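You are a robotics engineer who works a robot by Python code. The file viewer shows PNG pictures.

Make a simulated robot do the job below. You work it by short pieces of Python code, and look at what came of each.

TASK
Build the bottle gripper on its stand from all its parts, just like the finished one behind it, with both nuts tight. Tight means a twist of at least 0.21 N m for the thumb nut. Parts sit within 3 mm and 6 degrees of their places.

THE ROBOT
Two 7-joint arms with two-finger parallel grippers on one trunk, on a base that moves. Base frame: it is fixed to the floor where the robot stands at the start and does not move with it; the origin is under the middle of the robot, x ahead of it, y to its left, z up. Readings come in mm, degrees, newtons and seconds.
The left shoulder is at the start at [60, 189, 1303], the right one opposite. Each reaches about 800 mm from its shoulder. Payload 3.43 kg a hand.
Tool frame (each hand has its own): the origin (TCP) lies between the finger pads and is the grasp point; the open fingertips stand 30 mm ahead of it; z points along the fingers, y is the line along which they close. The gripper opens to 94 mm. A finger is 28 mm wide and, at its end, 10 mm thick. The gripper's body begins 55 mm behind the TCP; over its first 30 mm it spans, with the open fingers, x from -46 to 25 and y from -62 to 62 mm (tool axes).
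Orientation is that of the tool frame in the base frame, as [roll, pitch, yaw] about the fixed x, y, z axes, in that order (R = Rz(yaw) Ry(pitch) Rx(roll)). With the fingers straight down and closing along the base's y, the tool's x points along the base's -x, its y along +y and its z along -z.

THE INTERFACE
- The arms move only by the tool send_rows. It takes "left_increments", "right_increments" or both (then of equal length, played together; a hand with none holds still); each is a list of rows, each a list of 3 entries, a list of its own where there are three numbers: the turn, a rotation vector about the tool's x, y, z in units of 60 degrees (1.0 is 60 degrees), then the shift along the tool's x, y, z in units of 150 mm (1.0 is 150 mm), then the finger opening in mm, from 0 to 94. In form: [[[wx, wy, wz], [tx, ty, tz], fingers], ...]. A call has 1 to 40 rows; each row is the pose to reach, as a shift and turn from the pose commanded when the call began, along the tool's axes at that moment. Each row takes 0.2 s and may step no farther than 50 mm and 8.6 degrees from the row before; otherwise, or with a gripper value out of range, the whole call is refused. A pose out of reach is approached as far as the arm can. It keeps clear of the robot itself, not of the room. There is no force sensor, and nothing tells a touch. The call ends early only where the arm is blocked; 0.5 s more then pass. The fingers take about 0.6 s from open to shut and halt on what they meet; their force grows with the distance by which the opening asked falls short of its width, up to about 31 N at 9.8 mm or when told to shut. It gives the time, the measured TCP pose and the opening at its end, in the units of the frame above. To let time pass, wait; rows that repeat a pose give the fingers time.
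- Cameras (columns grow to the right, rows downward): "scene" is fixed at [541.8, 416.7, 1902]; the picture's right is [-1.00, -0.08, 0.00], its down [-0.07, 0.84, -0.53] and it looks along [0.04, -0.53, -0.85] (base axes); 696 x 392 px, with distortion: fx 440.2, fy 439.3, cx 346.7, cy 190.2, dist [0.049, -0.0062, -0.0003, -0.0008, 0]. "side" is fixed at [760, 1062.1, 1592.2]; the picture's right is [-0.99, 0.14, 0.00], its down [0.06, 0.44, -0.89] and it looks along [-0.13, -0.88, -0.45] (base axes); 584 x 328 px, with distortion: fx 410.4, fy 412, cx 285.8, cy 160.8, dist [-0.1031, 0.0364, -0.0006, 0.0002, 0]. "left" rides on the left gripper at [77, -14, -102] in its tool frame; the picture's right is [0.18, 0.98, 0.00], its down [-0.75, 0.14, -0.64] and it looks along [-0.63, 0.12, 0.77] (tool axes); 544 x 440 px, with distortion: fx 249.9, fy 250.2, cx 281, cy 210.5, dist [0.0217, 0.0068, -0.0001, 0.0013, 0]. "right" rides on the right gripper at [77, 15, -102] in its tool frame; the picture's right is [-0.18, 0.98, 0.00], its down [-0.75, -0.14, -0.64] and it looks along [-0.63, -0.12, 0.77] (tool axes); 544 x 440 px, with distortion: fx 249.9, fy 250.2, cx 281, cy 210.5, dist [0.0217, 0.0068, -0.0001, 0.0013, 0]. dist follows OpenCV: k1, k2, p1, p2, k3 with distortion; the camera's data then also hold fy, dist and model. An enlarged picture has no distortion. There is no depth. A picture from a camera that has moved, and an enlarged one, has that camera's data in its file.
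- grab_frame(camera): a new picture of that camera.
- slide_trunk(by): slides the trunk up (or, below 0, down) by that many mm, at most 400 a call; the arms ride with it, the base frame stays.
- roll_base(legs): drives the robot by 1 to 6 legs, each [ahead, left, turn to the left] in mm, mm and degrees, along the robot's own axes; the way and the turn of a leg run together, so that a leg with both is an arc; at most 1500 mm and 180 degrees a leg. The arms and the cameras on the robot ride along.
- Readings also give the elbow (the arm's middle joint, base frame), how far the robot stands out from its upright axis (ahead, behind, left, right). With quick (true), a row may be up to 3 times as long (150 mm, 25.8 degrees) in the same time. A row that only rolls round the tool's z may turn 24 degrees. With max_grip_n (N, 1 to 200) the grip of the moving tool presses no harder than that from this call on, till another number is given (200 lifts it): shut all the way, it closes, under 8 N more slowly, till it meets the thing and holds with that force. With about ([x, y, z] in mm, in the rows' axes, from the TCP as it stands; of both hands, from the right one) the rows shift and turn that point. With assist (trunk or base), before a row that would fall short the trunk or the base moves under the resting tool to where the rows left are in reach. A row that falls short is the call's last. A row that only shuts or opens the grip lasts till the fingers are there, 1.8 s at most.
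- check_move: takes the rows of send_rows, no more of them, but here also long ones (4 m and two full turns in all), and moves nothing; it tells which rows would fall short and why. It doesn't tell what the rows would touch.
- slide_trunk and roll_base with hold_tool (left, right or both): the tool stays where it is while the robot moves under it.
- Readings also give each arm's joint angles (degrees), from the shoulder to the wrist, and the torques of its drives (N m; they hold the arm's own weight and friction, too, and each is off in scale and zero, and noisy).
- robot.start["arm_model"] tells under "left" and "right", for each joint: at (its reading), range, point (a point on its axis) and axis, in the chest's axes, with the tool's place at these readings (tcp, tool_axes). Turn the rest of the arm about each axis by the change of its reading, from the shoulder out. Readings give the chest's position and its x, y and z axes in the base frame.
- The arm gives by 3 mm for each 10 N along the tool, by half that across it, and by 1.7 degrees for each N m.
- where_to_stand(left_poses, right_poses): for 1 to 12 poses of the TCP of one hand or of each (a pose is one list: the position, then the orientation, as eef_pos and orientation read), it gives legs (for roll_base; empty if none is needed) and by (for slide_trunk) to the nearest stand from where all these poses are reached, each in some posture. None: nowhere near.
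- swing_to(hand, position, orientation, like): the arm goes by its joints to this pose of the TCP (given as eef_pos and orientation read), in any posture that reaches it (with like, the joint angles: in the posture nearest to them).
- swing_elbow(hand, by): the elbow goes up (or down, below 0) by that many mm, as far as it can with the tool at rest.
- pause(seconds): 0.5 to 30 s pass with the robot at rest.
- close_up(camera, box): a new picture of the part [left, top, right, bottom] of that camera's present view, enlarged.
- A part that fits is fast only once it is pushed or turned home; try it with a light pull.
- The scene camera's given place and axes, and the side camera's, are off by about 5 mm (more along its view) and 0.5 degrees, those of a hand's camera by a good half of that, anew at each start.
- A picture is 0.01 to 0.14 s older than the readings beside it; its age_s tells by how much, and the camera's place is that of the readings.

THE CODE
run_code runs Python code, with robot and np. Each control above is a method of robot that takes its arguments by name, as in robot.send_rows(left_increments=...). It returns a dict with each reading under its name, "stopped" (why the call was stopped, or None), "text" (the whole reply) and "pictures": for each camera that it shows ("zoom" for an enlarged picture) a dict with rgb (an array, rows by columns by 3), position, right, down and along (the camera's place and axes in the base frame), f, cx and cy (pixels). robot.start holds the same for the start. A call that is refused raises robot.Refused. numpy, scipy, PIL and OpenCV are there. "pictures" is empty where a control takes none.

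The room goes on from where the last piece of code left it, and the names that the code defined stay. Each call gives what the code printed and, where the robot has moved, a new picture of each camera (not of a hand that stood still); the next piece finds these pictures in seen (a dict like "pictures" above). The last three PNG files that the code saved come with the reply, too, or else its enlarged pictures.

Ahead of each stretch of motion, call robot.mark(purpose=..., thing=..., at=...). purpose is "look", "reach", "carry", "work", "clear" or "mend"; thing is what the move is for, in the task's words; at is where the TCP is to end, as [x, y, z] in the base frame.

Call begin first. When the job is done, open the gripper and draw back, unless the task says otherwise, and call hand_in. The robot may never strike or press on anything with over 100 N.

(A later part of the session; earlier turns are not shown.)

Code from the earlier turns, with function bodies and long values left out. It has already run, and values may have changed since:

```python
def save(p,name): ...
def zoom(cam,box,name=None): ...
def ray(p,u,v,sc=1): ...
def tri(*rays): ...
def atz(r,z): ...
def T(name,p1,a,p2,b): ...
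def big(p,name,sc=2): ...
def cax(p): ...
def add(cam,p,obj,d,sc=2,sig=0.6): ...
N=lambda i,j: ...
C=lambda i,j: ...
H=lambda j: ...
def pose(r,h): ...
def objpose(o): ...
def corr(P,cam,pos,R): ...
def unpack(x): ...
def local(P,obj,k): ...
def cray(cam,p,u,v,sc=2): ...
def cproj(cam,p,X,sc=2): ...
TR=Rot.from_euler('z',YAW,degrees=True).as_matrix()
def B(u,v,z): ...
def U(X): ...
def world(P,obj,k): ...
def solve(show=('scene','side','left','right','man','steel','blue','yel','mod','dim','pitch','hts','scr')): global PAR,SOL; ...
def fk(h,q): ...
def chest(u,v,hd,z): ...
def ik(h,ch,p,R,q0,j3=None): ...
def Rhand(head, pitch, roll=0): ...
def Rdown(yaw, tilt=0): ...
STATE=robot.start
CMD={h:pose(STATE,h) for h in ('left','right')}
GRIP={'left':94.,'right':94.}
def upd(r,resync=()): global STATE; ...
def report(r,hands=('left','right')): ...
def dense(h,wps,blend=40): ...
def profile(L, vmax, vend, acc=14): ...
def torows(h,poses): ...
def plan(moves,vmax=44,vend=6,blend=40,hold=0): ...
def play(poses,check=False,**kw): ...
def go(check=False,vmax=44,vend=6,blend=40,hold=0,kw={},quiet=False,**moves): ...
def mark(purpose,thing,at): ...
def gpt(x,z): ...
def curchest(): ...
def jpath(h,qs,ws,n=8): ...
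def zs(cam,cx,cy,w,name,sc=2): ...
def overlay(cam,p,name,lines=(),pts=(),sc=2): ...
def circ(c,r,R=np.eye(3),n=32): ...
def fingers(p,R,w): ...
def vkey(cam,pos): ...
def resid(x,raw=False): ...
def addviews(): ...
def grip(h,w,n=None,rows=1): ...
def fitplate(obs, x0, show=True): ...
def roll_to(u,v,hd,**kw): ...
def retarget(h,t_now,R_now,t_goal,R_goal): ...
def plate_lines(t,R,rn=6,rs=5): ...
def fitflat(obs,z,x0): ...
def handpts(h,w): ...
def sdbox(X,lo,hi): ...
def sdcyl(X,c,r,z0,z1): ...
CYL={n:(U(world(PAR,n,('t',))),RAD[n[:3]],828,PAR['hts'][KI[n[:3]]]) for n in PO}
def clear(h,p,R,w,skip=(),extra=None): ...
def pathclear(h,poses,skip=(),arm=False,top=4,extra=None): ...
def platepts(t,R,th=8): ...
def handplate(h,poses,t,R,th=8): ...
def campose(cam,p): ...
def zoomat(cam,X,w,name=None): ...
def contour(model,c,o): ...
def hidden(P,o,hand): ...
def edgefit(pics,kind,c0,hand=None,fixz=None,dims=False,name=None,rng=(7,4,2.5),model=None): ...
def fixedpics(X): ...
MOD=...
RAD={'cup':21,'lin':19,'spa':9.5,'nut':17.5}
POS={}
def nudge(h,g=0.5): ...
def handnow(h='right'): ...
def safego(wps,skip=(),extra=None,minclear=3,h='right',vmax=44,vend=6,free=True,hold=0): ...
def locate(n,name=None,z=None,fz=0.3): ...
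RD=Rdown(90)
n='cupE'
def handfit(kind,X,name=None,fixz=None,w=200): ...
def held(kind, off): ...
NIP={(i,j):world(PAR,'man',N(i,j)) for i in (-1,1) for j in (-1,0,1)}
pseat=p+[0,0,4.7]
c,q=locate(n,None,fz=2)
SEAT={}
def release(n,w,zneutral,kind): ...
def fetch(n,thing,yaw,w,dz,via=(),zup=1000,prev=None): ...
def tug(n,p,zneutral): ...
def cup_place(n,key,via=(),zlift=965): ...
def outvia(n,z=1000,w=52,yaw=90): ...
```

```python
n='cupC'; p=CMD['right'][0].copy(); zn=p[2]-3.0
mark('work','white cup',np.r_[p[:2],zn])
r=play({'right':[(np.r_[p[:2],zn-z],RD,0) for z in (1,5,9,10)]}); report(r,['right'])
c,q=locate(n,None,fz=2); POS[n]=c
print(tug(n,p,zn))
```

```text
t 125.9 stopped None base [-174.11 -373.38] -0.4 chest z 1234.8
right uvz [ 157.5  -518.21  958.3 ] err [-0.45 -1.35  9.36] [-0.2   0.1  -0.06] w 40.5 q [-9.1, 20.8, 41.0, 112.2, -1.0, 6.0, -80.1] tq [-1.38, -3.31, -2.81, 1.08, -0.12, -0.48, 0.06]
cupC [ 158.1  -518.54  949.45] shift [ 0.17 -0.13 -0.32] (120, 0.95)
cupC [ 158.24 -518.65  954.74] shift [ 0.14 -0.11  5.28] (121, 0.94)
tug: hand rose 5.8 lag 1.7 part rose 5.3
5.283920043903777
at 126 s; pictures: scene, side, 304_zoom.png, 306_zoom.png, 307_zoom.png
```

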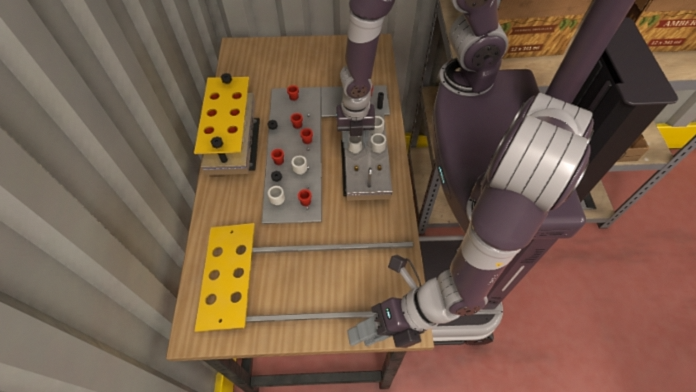

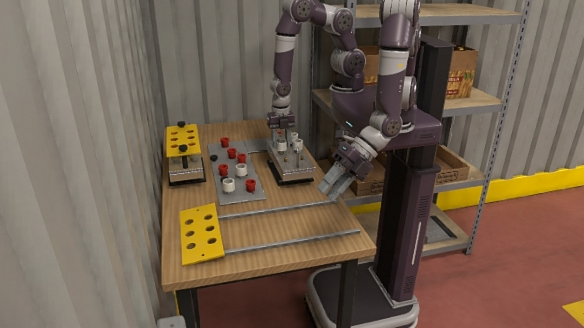

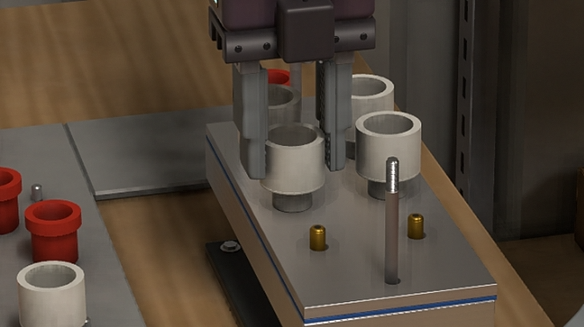

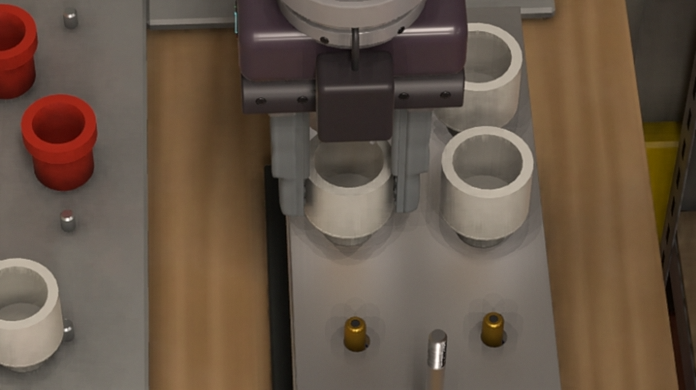

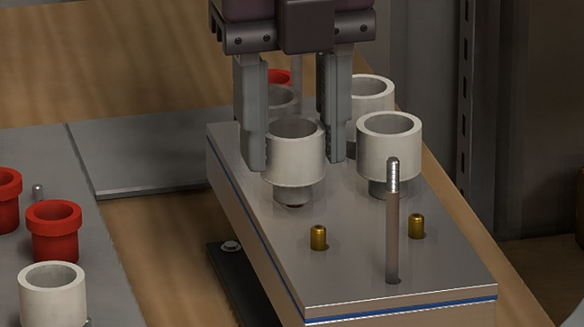

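```python
p=CMD['right'][0].copy()
r=play({'right':[(np.r_[p[:2],zn-z],RD,0) for z in (1,4)]}); report(r,['right'])
c,q=locate(n,None,fz=2); POS[n]=c
mark('clear','white cup',np.r_[p[:2],1000]); release(n,52,zn-1.5,'cup')
def cup_place(n,key,via=(),zlift=965):
    tgt=NIP[key]; hov=np.r_[tgt[:2],tgt[2]+4+48.7+8]
    mark('carry','white cup',np.r_[tgt[:2],958.5])
    p,R=CMD['right']; ex=held('cup',np.array([0,0,8.]))
    safego([(np.r_[p[:2],zlift],R,0,40)]+list(via)+[(hov+[0,0,27],RD,0,12),(hov,RD,0)],skip=['tray1','tray2','table'],extra=ex)
    POS[n]=pose(STATE,'right')[0]-[0,0,8.5]; c,q=locate(n,'a.png',fz=1.0); print('offset',(c-tgt)@TR)
    assert q[1]>.8 and np.linalg.norm((c-tgt)[:2])<4 and abs(c[2]-967.5)<2.7
    p=CMD['right'][0]-np.r_[(c-tgt)[:2],0]; D=c[2]-950
    r=play({'right':[(p-[0,0,z],RD,0) for z in (0.5,2,4.5,8,12,16,D+2,D+6)]}); report(r,['right'])
    POS[n]=np.r_[tgt[:2],950]; c,q=locate(n,'b.png',fz=2); print('seated',(c-POS[n])@TR)
    assert abs(c[2]-950)<0.9 and np.linalg.norm((c-tgt)[:2])<1
    POS[n]=c; mark('clear','white cup',np.r_[tgt[:2],1000]); release(n,52,p[2]-D-2,'cup')
fetch('cupB','white cup',90,52,8,via=outvia('cupB'),zup=1005)
cup_place('cupB',(-1,1),via=[(B(235,-458,1003),RD,0,60)])
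```

```text
t 127.1 stopped None base [-174.11 -373.38] -0.4 chest z 1234.7
right uvz [ 157.81 -518.14  958.1 ] err [-0.14 -1.29  3.16] [-0.2  -0.    0.04] w 40.5 q [-9.4, 20.6, 41.1, 112.5, -1.6, 5.8, -79.3] tq [-0.97, -7.01, -5.73, 0.4, -0.12, 0.09, 0.02]
cupC [ 158.03 -518.25  949.51] shift [-0.07  0.29  0.06] (119, 0.97)
cupB [ 317.24 -507.01  876.64] shift [ 0.01 -0.03 -0.05] (223, 0.99)
right clearances [('cupC', 4.5), ('cupB', 4.5), ('cupD', 5.7)]
t 130.4 stopped None base [-174.11 -373.38] -0.4 chest z 1235.1
right uvz [ 317.77 -507.07  885.4 ] err [ 0.54 -0.09  0.71] [-0.    0.1   0.04] w 51.7 q [-7.2, 53.2, 27.1, 75.2, 0.4, 24.5, -83.5] tq [0.03, -14.15, -8.39, -1.06, -0.14, -0.04, -0.08]
cupB [ 317.27 -507.01  876.63] shift [ 0.05 -0.03 -0.06] (192, 0.95)
hand-part in tool [ 0.06 -0.49 -8.77]
width 41.0 t 131.3 [-0.48, -13.88, -8.77, -1.31, -0.16, 0.0, -0.03]
right clearances [('nip-11', 8.1), ('man', 18.1), ('cupD', 20.9)]
t 134.1 stopped None base [-174.11 -373.38] -0.4 chest z 1235.1
right uvz [  94.13 -454.78  976.1 ] err [-0.68  0.78  0.26] [-0.1  -0.2  -0.16] w 41.0 q [-27.2, 11.7, 44.6, 121.0, -2.7, 2.5, -60.4] tq [-0.66, -7.47, -6.52, 0.52, -0.19, -0.03, -0.01]
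cupB [  94.76 -455.01  967.57] shift [ 0.63 -0.23 -0.03] (124, 0.95)
offset [-0.05  0.55 52.43]
t 136.0 stopped None base [-174.11 -373.38] -0.4 chest z 1232.8
right uvz [  94.65 -455.54  958.2 ] err [0.13 0.17 5.8 ] [-0.1  -0.3  -0.16] w 41.0 q [-26.9, 12.1, 49.9, 116.4, -5.0, 1.3, -58.4] tq [-1.44, -1.62, -2.28, 2.22, -0.07, 0.02, -0.11]
cupB [  95.04 -455.38  949.91] shift [ 0.23  0.18 -0.09] (117, 0.93)
seated [ 0.23  0.18 -0.09]
at 137 s; pictures: scene, right, side, a.png, b.png
```

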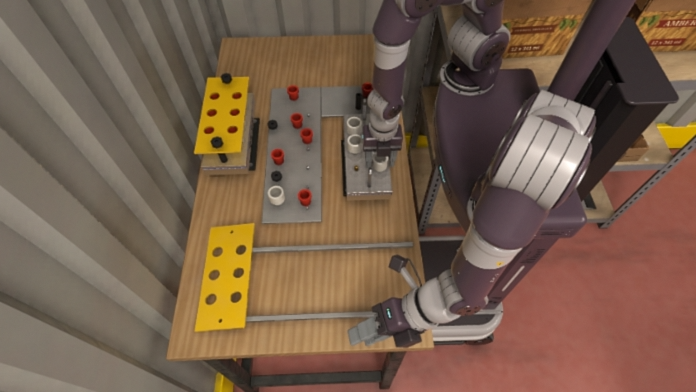

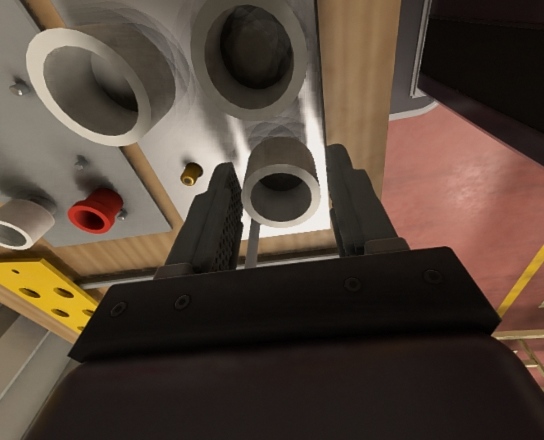

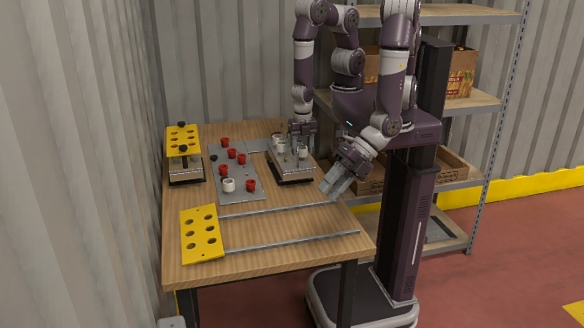

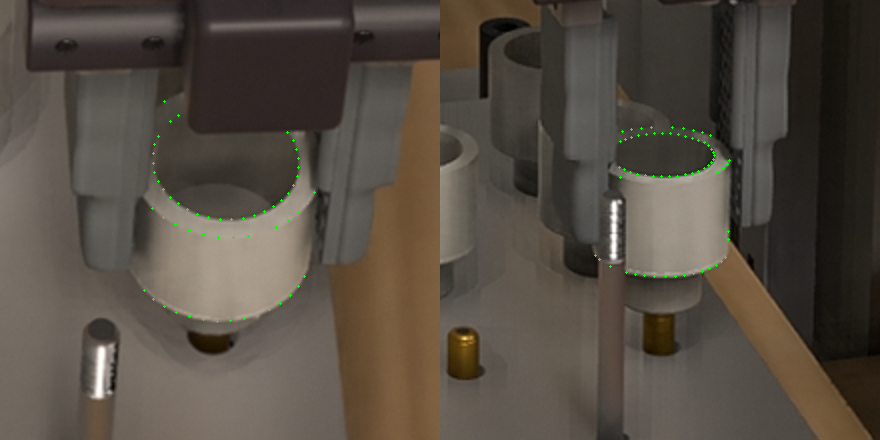

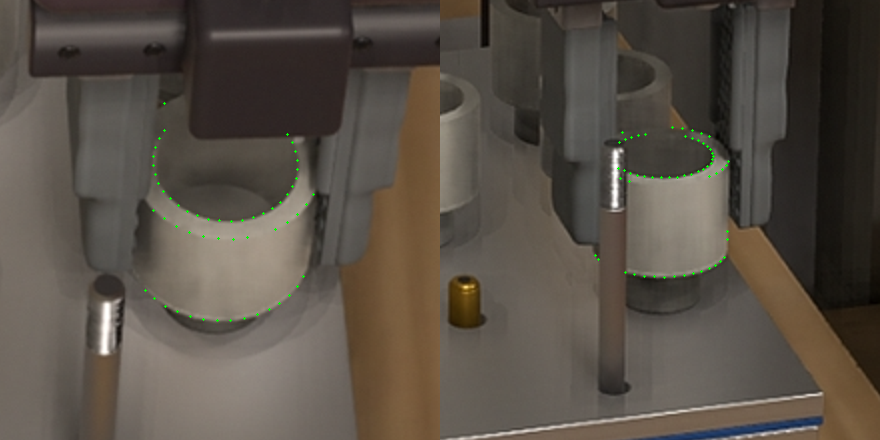

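```python
fetch('cupA','white cup',90,52,8,via=outvia('cupA'),zup=1005)
cup_place('cupA',(1,1),via=[(B(250,-450,1003),RD,0,60)])
D1=zoomat('side',POS['linA']-[0,0,15],97,'c.png')
```

```text
cupA [ 378.19 -405.41  877.04] shift [0.02 0.15 0.08] (234, 0.99)
right clearances [('cupB', 4.0), ('cupA', 4.5), ('linA', 22.0)]
t 139.8 stopped None base [-174.11 -373.38] -0.4 chest z 1238.5
right uvz [ 378.77 -405.59  884.9 ] err [ 0.6  -0.03 -0.06] [ 0.2  -0.1   0.04] w 52.0 q [-17.6, 69.7, 15.4, 54.1, 0.4, 40.7, -73.0] tq [-0.92, -15.15, -10.13, -2.69, -0.19, 0.08, 0.0]
cupA [ 378.16 -405.39  877.01] shift [-0.01  0.17  0.05] (178, 0.94)
hand-part in tool [ 0.2  -0.61 -7.89]
width 40.9 t 140.3 [-0.31, -15.73, -10.0, -2.53, -0.21, 0.05, 0.01]
right clearances [('nip11', 8.1), ('man', 18.1), ('cupC', 20.7)]
t 143.1 stopped None base [-174.11 -373.38] -0.4 chest z 1238.0
right uvz [ 158.28 -456.2   975.8 ] err [ 0.54 -0.61 -0.04] [0.2  0.   0.04] w 40.9 q [-20.9, 19.0, 39.9, 110.6, 0.9, 10.3, -70.3] tq [-0.73, -8.26, -7.55, -0.3, -0.24, 0.12, 0.02]
cupA [ 157.84 -457.41  967.75] shift [-0.44 -1.21  0.45] (123, 0.96)
offset [ 0.09 -1.82 52.61]
t 145.0 stopped None base [-174.11 -373.38] -0.4 chest z 1239.4
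right uvz [ 159.11 -455.09  958.5 ] err [ 1.19 -1.01  6.43] [0.1  0.   0.04] w 40.9 q [-21.4, 22.3, 41.2, 108.3, 0.7, 8.2, -69.6] tq [-1.87, -3.86, -3.57, 0.25, -0.05, -0.37, 0.06]
cupA [ 157.5  -455.39  949.77] shift [-0.25  0.2  -0.23] (115, 0.9)
seated [-0.25  0.2  -0.23]
at 146 s; pictures: scene, right, side, a.png, b.png, c.png
```

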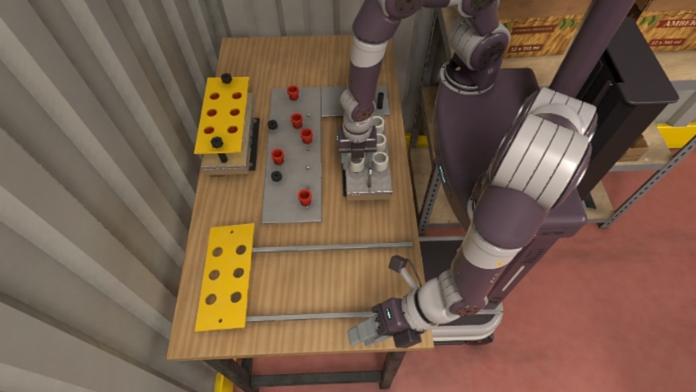

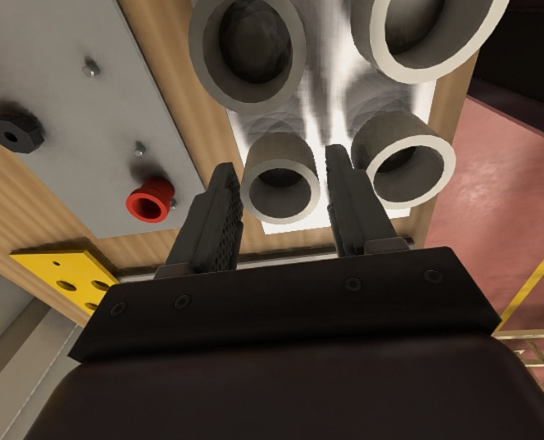

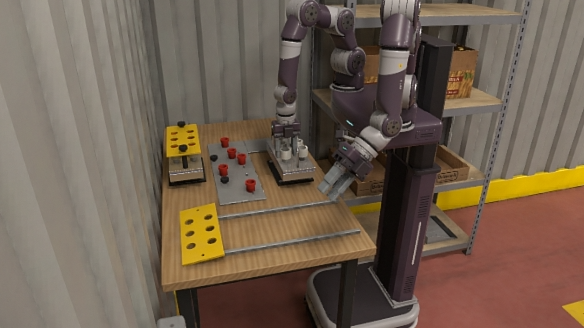

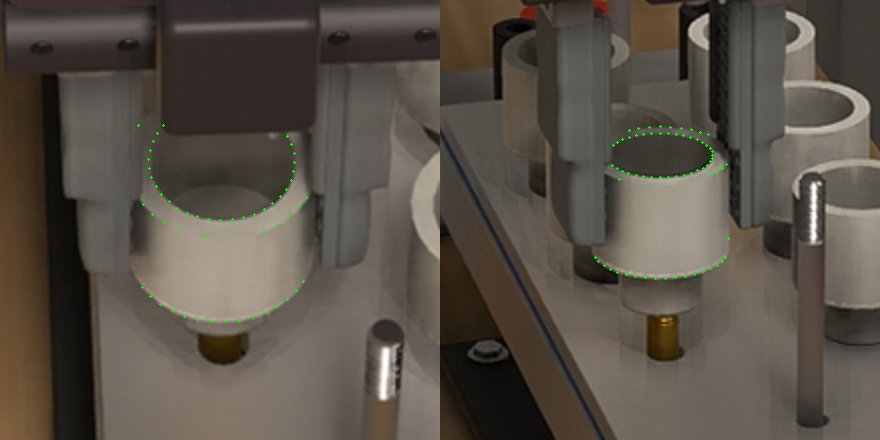

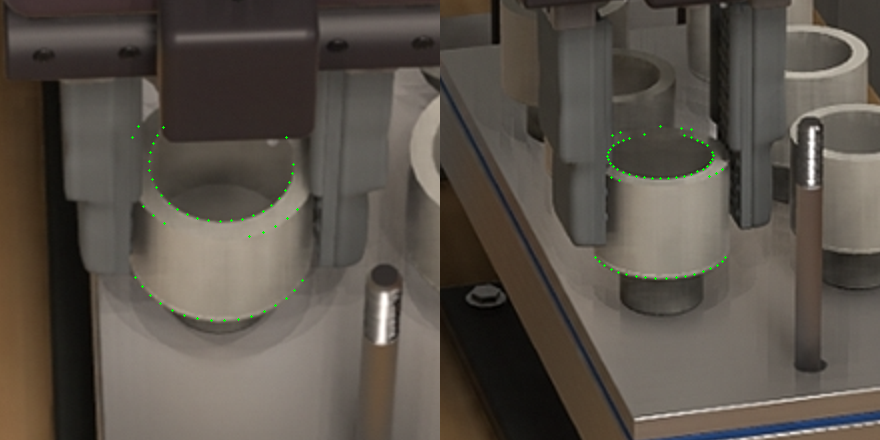

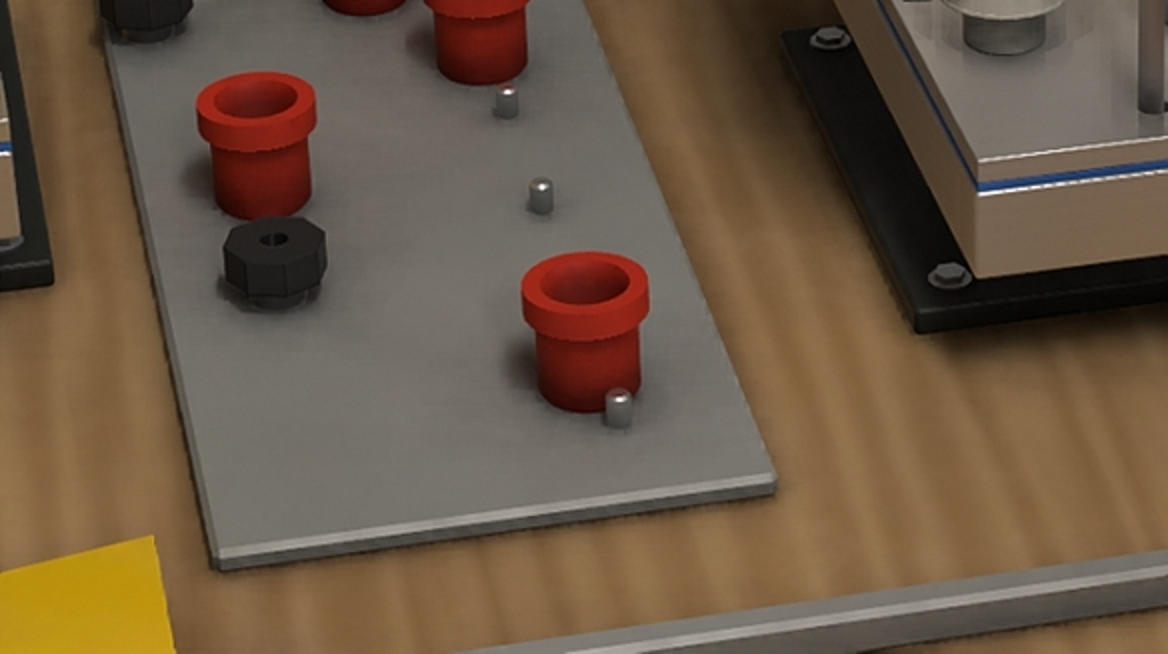

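```python
DL=22.3
def lin_hover(n,cup,via=(),zlift=990):
    c,q=locate(cup); assert np.linalg.norm((c-POS[cup])[:2])<1.2
    tgt=c; hov=np.r_[tgt[:2],950+5+37+DL]
    mark('carry','red liner',np.r_[tgt[:2],959+DL])
    p,R=CMD['right']; ex=held('lin',np.array([0,0,DL]))
    safego([(np.r_[p[:2],zlift],R,0,45)]+list(via)+[(hov+[0,0,24],RD,0,10),(hov,RD,0)],skip=['tray1','tray2','table'],extra=ex)
    POS[n]=pose(STATE,'right')[0]-[0,0,DL]; c,q=locate(n,'a.png',fz=1.0); print('offset',(c-tgt)@TR)
    assert q[1]>.75 and np.linalg.norm((c-tgt)[:2])<4 and abs(c[2]-992)<2.7
    return c,tgt
fetch('linA','red liner',90,48,DL,via=outvia('linA',w=48),zup=1005)
c,tgt=lin_hover('linA','cupB',via=[(B(215,-450,1040),RD,0,50)])
R1=zs('right',280,150,160,'b.png')
```

```text
linA [ 300.91 -401.06  865.85] shift [ 0.01 -0.12 -0.  ] (263, 0.94)
right clearances [('cupA', 4.1), ('linA', 4.5), ('cupB', 5.2)]
t 148.3 stopped None base [-174.11 -373.38] -0.4 chest z 1239.4
right uvz [ 301.22 -401.64  887.9 ] err [ 0.32 -0.7  -0.25] [-0.1   0.1   0.14] w 48.1 q [-21.3, 54.4, 27.2, 71.8, 0.0, 26.6, -69.1] tq [-0.72, -14.1, -8.51, -1.05, -0.16, -0.01, 0.01]
linA [ 300.93 -401.07  865.85] shift [ 0.03 -0.13 -0.  ] (236, 0.93)
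hand-part in tool [  0.57  -0.3  -22.05]
width 34.2 t 149.2 [-0.47, -12.99, -8.18, -0.95, -0.16, 0.09, -0.04]
cupB [  94.8  -455.57  950.2 ] shift [-0.24 -0.19  0.3 ] (219, 0.91)
right clearances [('cupB', 5.1), ('cupA', 26.8), ('cupD', 26.9)]
t 151.9 stopped None base [-174.11 -373.38] -0.4 chest z 1238.4
right uvz [  93.68 -455.23 1013.9 ] err [-1.12  0.34 -0.4 ] [-0.1   0.1   0.04] w 34.2 q [-27.3, 4.5, 42.3, 123.5, 0.2, 9.8, -63.3] tq [-0.43, -6.69, -6.68, 0.22, -0.08, -0.01, -0.05]
linA [  93.47 -455.4   991.92] shift [-0.2  -0.17  0.32] (171, 0.97)
offset [-1.33  0.17 41.72]
at 152 s; pictures: scene, right, side, a.png, b.png
```

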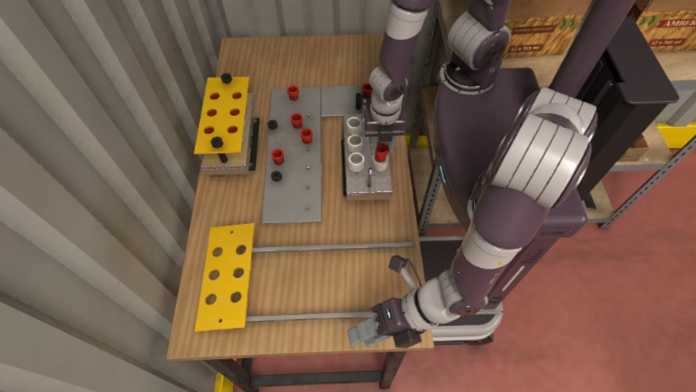

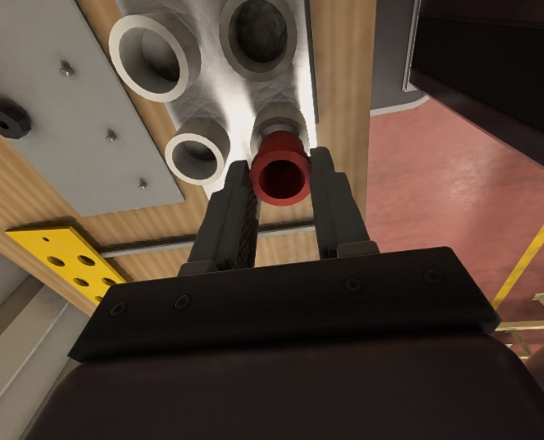

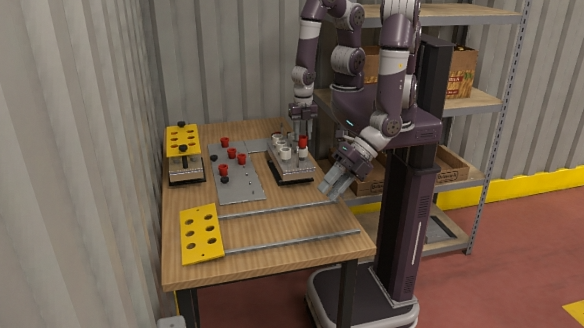

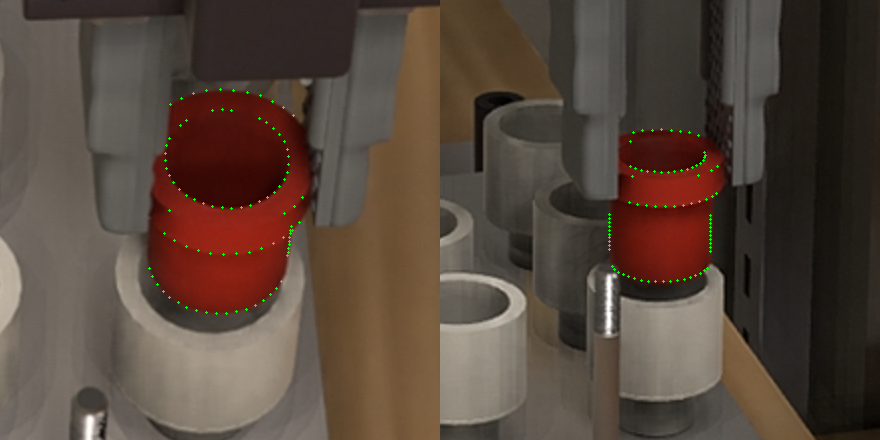

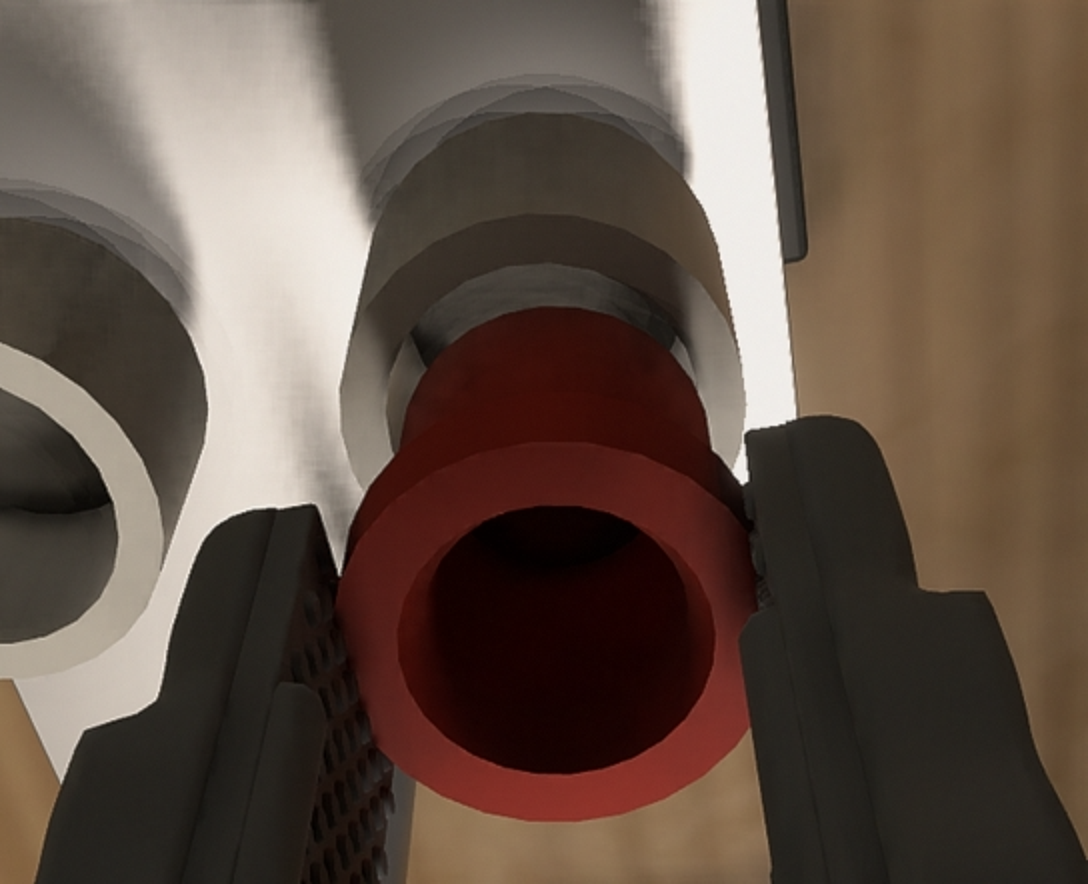

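```python
n='linA'
p=CMD['right'][0]-np.r_[(c-tgt)[:2],0]; D=c[2]-959
r=play({'right':[(p-[0,0,z],RD,0) for z in (0.5,2.5,5,8,12)]}); report(r,['right'])
POS[n]=np.r_[tgt[:2],c[2]-12]; MODL=MOD['lin']; MOD['lin']=MODL[:3]
c,q=locate(n,'a.png',fz=2); print((c-POS[n])@TR)
if abs(c[2]-POS[n][2])<1.5:
    r=play({'right':[(p-[0,0,z],RD,0) for z in (18,24,29,D,D+3)]}); report(r,['right'])
    POS[n]=np.r_[tgt[:2],959]; c,q=locate(n,'b.png',fz=2); print((c-POS[n])@TR)
```

```text
t 153.4 stopped None base [-174.11 -373.38] -0.4 chest z 1238.4
right uvz [  94.34 -453.8  1001.  ] err [-1.22  1.78 -1.1 ] [-0.1   0.2   0.04] w 34.2 q [-27.0, 6.9, 43.6, 121.9, -0.1, 7.8, -63.3] tq [-0.47, -6.57, -7.19, -0.83, -0.12, -0.4, -0.05]
linA [  95.35 -455.19  979.18] shift [ 0.55  0.38 -0.75] (101, 0.98)
[ 0.55  0.38 -0.75]
t 154.8 stopped None base [-174.11 -373.38] -0.4 chest z 1235.1
right uvz [  95.68 -454.45  982.2 ] err [0.11 1.12 4.02] [-0.1   0.1   0.04] w 34.2 q [-26.9, 9.1, 46.4, 119.6, 0.5, 5.0, -63.9] tq [-0.87, -4.65, -5.09, 0.02, -0.24, -0.18, 0.04]
linA [  94.68 -455.29  959.25] shift [-0.12  0.28  0.25] (109, 0.97)
[-0.12  0.28  0.25]
at 155 s; pictures: scene, right, side, a.png, b.png
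```

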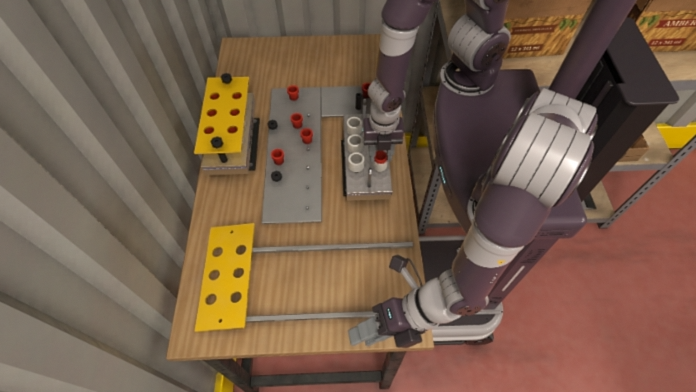

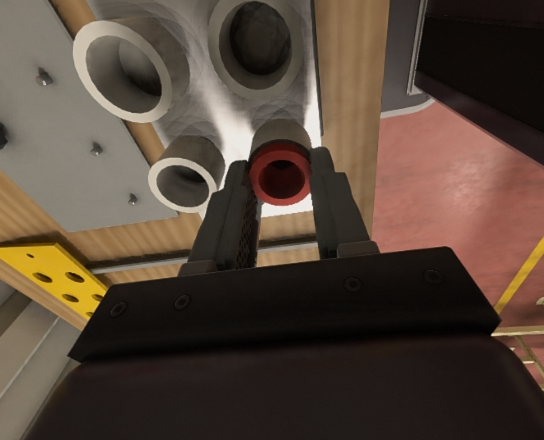

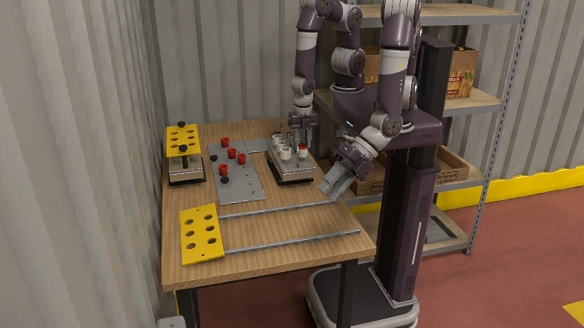

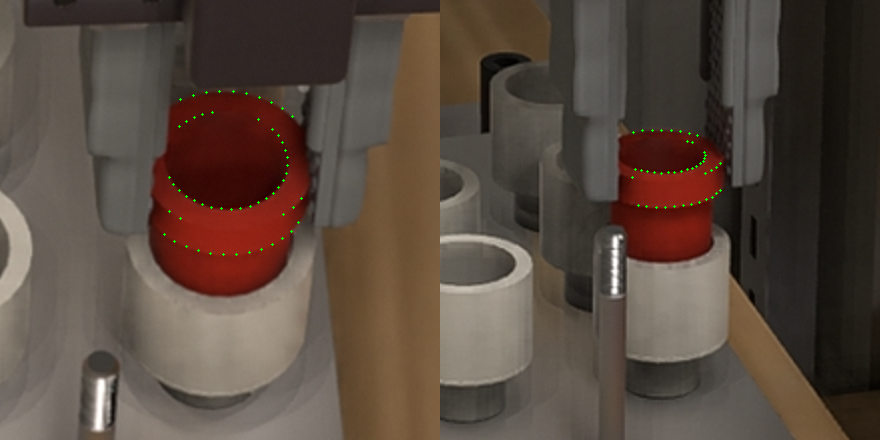

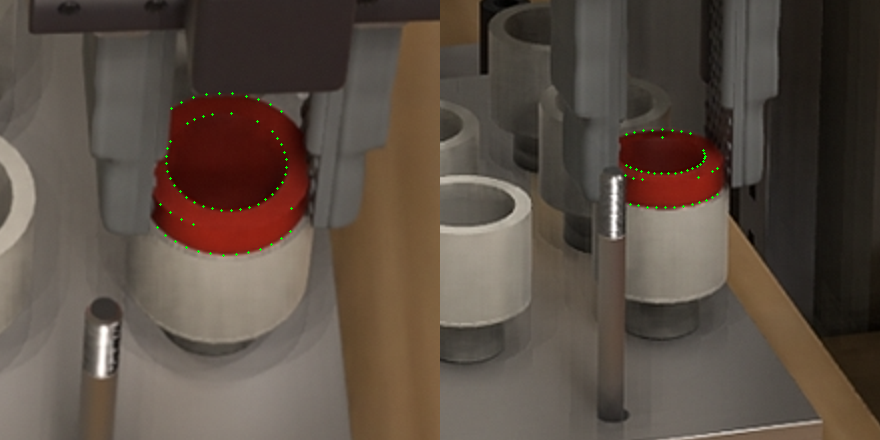

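```python
def release(n,w,zneutral,kind,z0=901):
    p=CMD['right'][0].copy(); p[2]=zneutral
    r=play({'right':[(p,CMD['right'][1],w)]*2})
    CYL[n]=(U(POS[n]),RAD[kind],z0,POS[n][2]); SEAT[n]=POS[n].copy()
    assert r['right_gripper_width']>w-2.5
def lin_insert(n,c,tgt):
    p=CMD['right'][0]-np.r_[(c-tgt)[:2],0]; D=c[2]-959.2; z0=c[2]
    r=play({'right':[(p-[0,0,z],RD,0) for z in (0.5,2.5,5,8,12)]})
    POS[n]=np.r_[tgt[:2],z0-12]; MOD['lin']=MODL[:3]
    c,q=locate(n,'a.png',fz=2)
    assert abs(c[2]-POS[n][2])<1.7 and np.linalg.norm((c-tgt)[:2])<1.5
    r=play({'right':[(p-[0,0,z],RD,0) for z in (18,24,29,D,D+3)]}); report(r,['right'])
    POS[n]=np.r_[tgt[:2],959.2]; c,q=locate(n,'b.png',fz=2); MOD['lin']=MODL
    assert abs(c[2]-959.2)<0.9
    POS[n]=c; mark('clear','red liner',np.r_[tgt[:2],1020]); release(n,48,p[2]-D+1.5,'lin')
POS[n]=c; MOD['lin']=MODL; mark('clear','red liner',np.r_[tgt[:2],1020]); release(n,48,p[2]-D+1.5,'lin')
def do_liner(n,cup,via_out,via_in,zlift=990,zup=1012):
    fetch(n,'red liner',90,48,DL,via=via_out,zup=zup)
    c,tgt=lin_hover(n,cup,via=via_in,zlift=zlift); lin_insert(n,c,tgt)
do_liner('linB','cupA',outvia('linB',z=1008,w=48),[(B(240,-480,1040),RD,0,45)])
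do_liner('linC','cupD',outvia('linC',z=1008,w=48),[(B(215,-545,1042),RD,0,45)])
```

```text
linB [ 381.62 -544.5   865.74] shift [ 0.03 -0.01 -0.06] (264, 0.96)
right clearances [('linA', 3.6), ('cupB', 3.8), ('linB', 4.5)]
t 158.6 stopped None base [-174.11 -373.38] -0.4 chest z 1235.6
right uvz [ 381.39 -545.98  888.9 ] err [-0.2  -1.49  0.8 ] [-0.    0.1   0.24] w 48.7 q [-2.0, 62.6, 21.5, 58.9, 0.1, 36.8, -88.5] tq [-0.27, -15.55, -9.37, -2.0, -0.2, -0.04, -0.02]
linB [ 381.62 -544.53  865.75] shift [ 0.03 -0.04 -0.05] (254, 0.96)
hand-part in tool [  1.44   0.23 -23.15]
width 37.1 t 159.2 [-0.6, -15.44, -9.33, -2.0, -0.17, -0.04, 0.01]
cupA [ 157.71 -455.5   950.34] shift [ 0.22 -0.11  0.57] (223, 0.98)
right clearances [('cupA', 5.2), ('cupB', 26.8), ('cupC', 26.9)]
t 162.2 stopped None base [-174.11 -373.38] -0.4 chest z 1235.0
right uvz [ 156.5  -454.09 1013.7 ] err [-1.21  1.41 -0.6 ] [-0.1  -0.    0.24] w 37.1 q [-21.7, 10.7, 39.7, 111.7, -0.1, 17.8, -68.6] tq [-0.43, -8.22, -7.23, -0.48, -0.25, -0.04, -0.01]
linB [ 157.98 -453.86  989.77] shift [ 1.48  0.23 -1.63] (180, 0.95)
offset [ 0.27  1.64 39.43]
linB [ 157.66 -454.48  978.14] shift [-0.05  1.02  0.37] (133, 0.99)
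t 164.8 stopped None base [-174.11 -373.38] -0.4 chest z 1235.8
right uvz [ 156.88 -456.95  983.1 ] err [ 0.05 -0.52  2.67] [-0.   -0.2  -0.56] w 37.1 q [-21.5, 15.3, 42.5, 109.2, -0.6, 12.9, -67.9] tq [-1.26, -6.55, -5.94, 0.03, -0.05, 0.08, -0.02]
linB [ 157.62 -455.57  959.21] shift [-0.09 -0.07  0.01] (133, 0.99)
linC [ 298.51 -619.94  865.49] shift [ 0.02  0.   -0.02] (259, 0.98)
right clearances [('linB', 3.7), ('linC', 4.5), ('cupA', 5.8)]
t 168.0 stopped None base [-174.11 -373.38] -0.4 chest z 1234.8
right uvz [ 298.35 -620.81  887.  ] err [-0.14 -0.86 -0.81] [ 0.2   0.1  -0.36] w 47.9 q [7.9, 48.0, 33.6, 76.0, 0.5, 22.3, -98.3] tq [-0.79, -13.59, -8.26, -0.79, -0.24, 0.0, 0.0]
linC [ 298.5  -619.97  865.5 ] shift [ 0.01 -0.02 -0.01] (247, 0.97)
hand-part in tool [  0.84   0.15 -21.5 ]
width 35.9 t 169.0 [0.14, -12.14, -7.79, -0.7, -0.19, 0.02, -0.08]
cupD [  94.75 -518.56  950.18] shift [-0.03 -0.15 -0.01] (214, 0.93)
right clearances [('cupD', 4.8), ('cupE', 27.3), ('cupB', 27.3)]
t 171.9 stopped None base [-174.11 -373.38] -0.4 chest z 1234.8
right uvz [  94.67 -519.35 1014.  ] err [-0.08 -0.79 -0.3 ] [ 0.1   0.1  -0.26] w 35.9 q [-11.4, -0.8, 46.1, 125.8, 0.4, 8.9, -78.9] tq [-0.08, -5.02, -6.42, -0.33, -0.11, 0.11, -0.06]
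linC [  93.79 -520.88  991.62] shift [-0.88 -1.53 -0.08] (184, 0.97)
offset [-0.96 -2.31 41.44]
linC [  95.4  -517.98  982.77] shift [0.65 0.59 3.14] (118, 0.97)
Traceback (most recent call last):
  File "code74", line 22, in <module>
    do_liner('linC','cupD',outvia('linC',z=1008,w=48),[(B(215,-545,1042),RD,0,45)])
    ~~~~~~~~^^^^^^^^^^^^^^^^^^^^^^^^^^^^^^^^^^^^^^^^^^^^^^^^^^^^^^^^^^^^^^^^^^^^^^^
  File "code74", line 20, in do_liner
    c,tgt=lin_hover(n,cup,via=via_in,zlift=zlift); lin_insert(n,c,tgt)
                                                   ~~~~~~~~~~^^^^^^^^^
  File "code74", line 12, in lin_insert
    assert abs(c[2]-POS[n][2])<1.7 and np.linalg.norm((c-tgt)[:2])<1.5
           ^^^^^^^^^^^^^^^^^^^^^^^^^^^^^^^^^^^^^^^^^^^^^^^^^^^^^^^^^^^
AssertionError
at 173 s; pictures: scene, right, side, b.png, a.png
```

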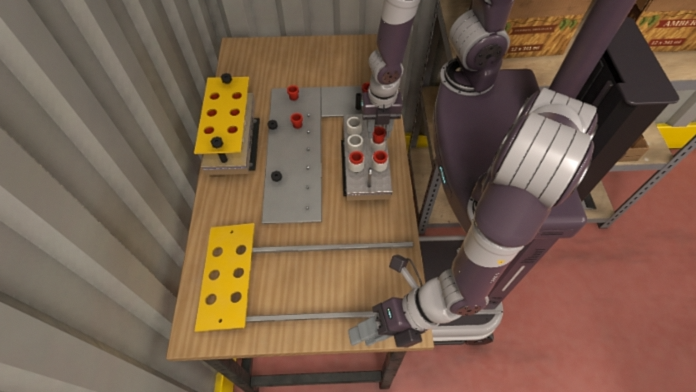

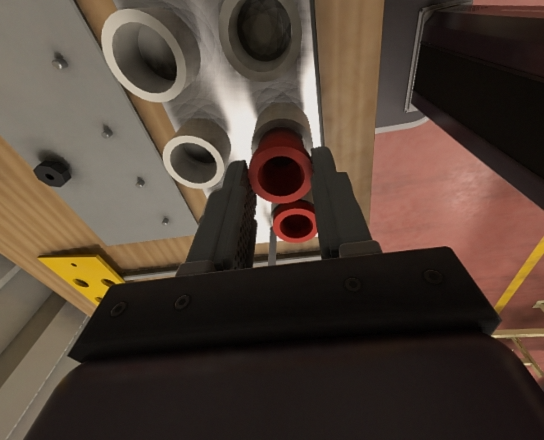

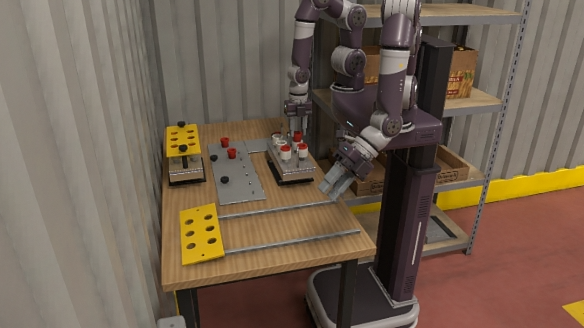

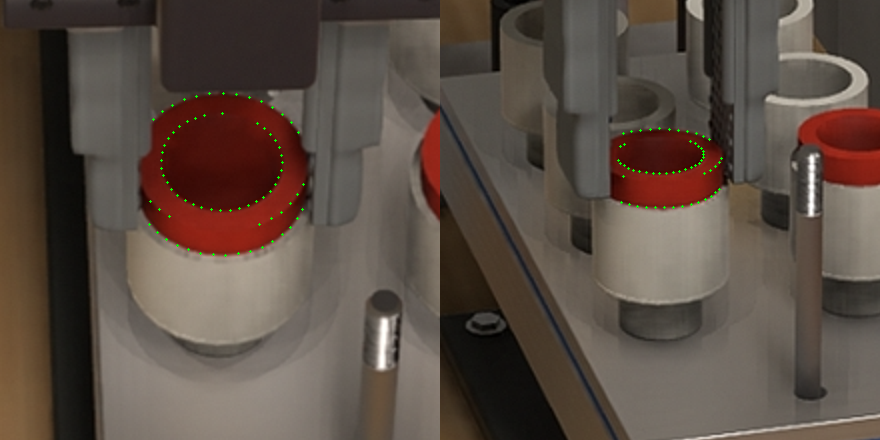

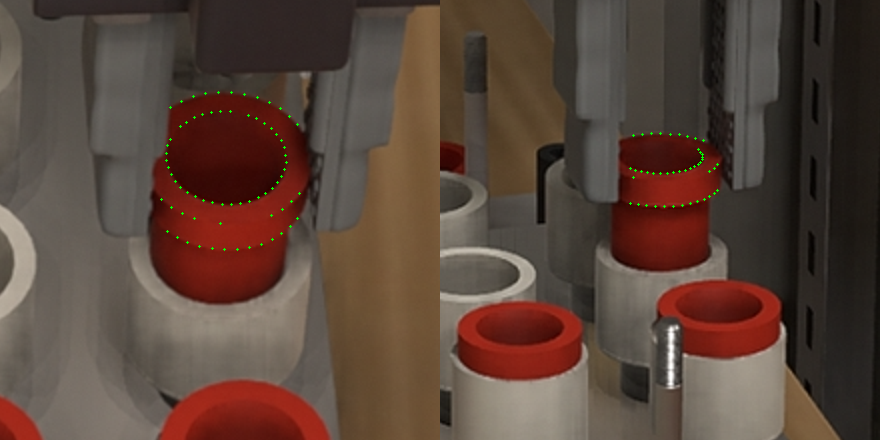

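```python
report(STATE,['right'])
c,q=locate('linC',None,z=982.8,fz=2); cc,q=edgefit(fixedpics(POS['cupD']-[0,0,20]),'cup',POS['cupD'],hand=handnow(),model=MOD['cup'][2:],fixz=(950,1)); print(U(cc),q)
R1=zs('right',280,150,140,'a.png'); D1=zoomat('side',c-[0,0,30],97,'b.png'); S1=zoomat('scene',c-[0,0,30],116,'c.png')
```

```text
t 173.1 stopped None base [-174.11 -373.38] -0.4 chest z 1235.4
right uvz [  94.8  -515.54 1005.7 ] err [-0.87  1.1   3.55] [-0.1  -0.6   0.14] w 35.9 q [-12.3, 0.7, 47.4, 124.7, -1.1, 6.7, -77.0] tq [-0.45, -4.4, -4.95, -0.05, -0.19, -0.43, -0.03]
linC [  95.42 -518.04  982.79] shift [0.67 0.53 3.17] (114, 0.97)
[  94.8  -518.75  950.15] (59, 0.83)
at 173 s; pictures: a.png, b.png, c.png
```

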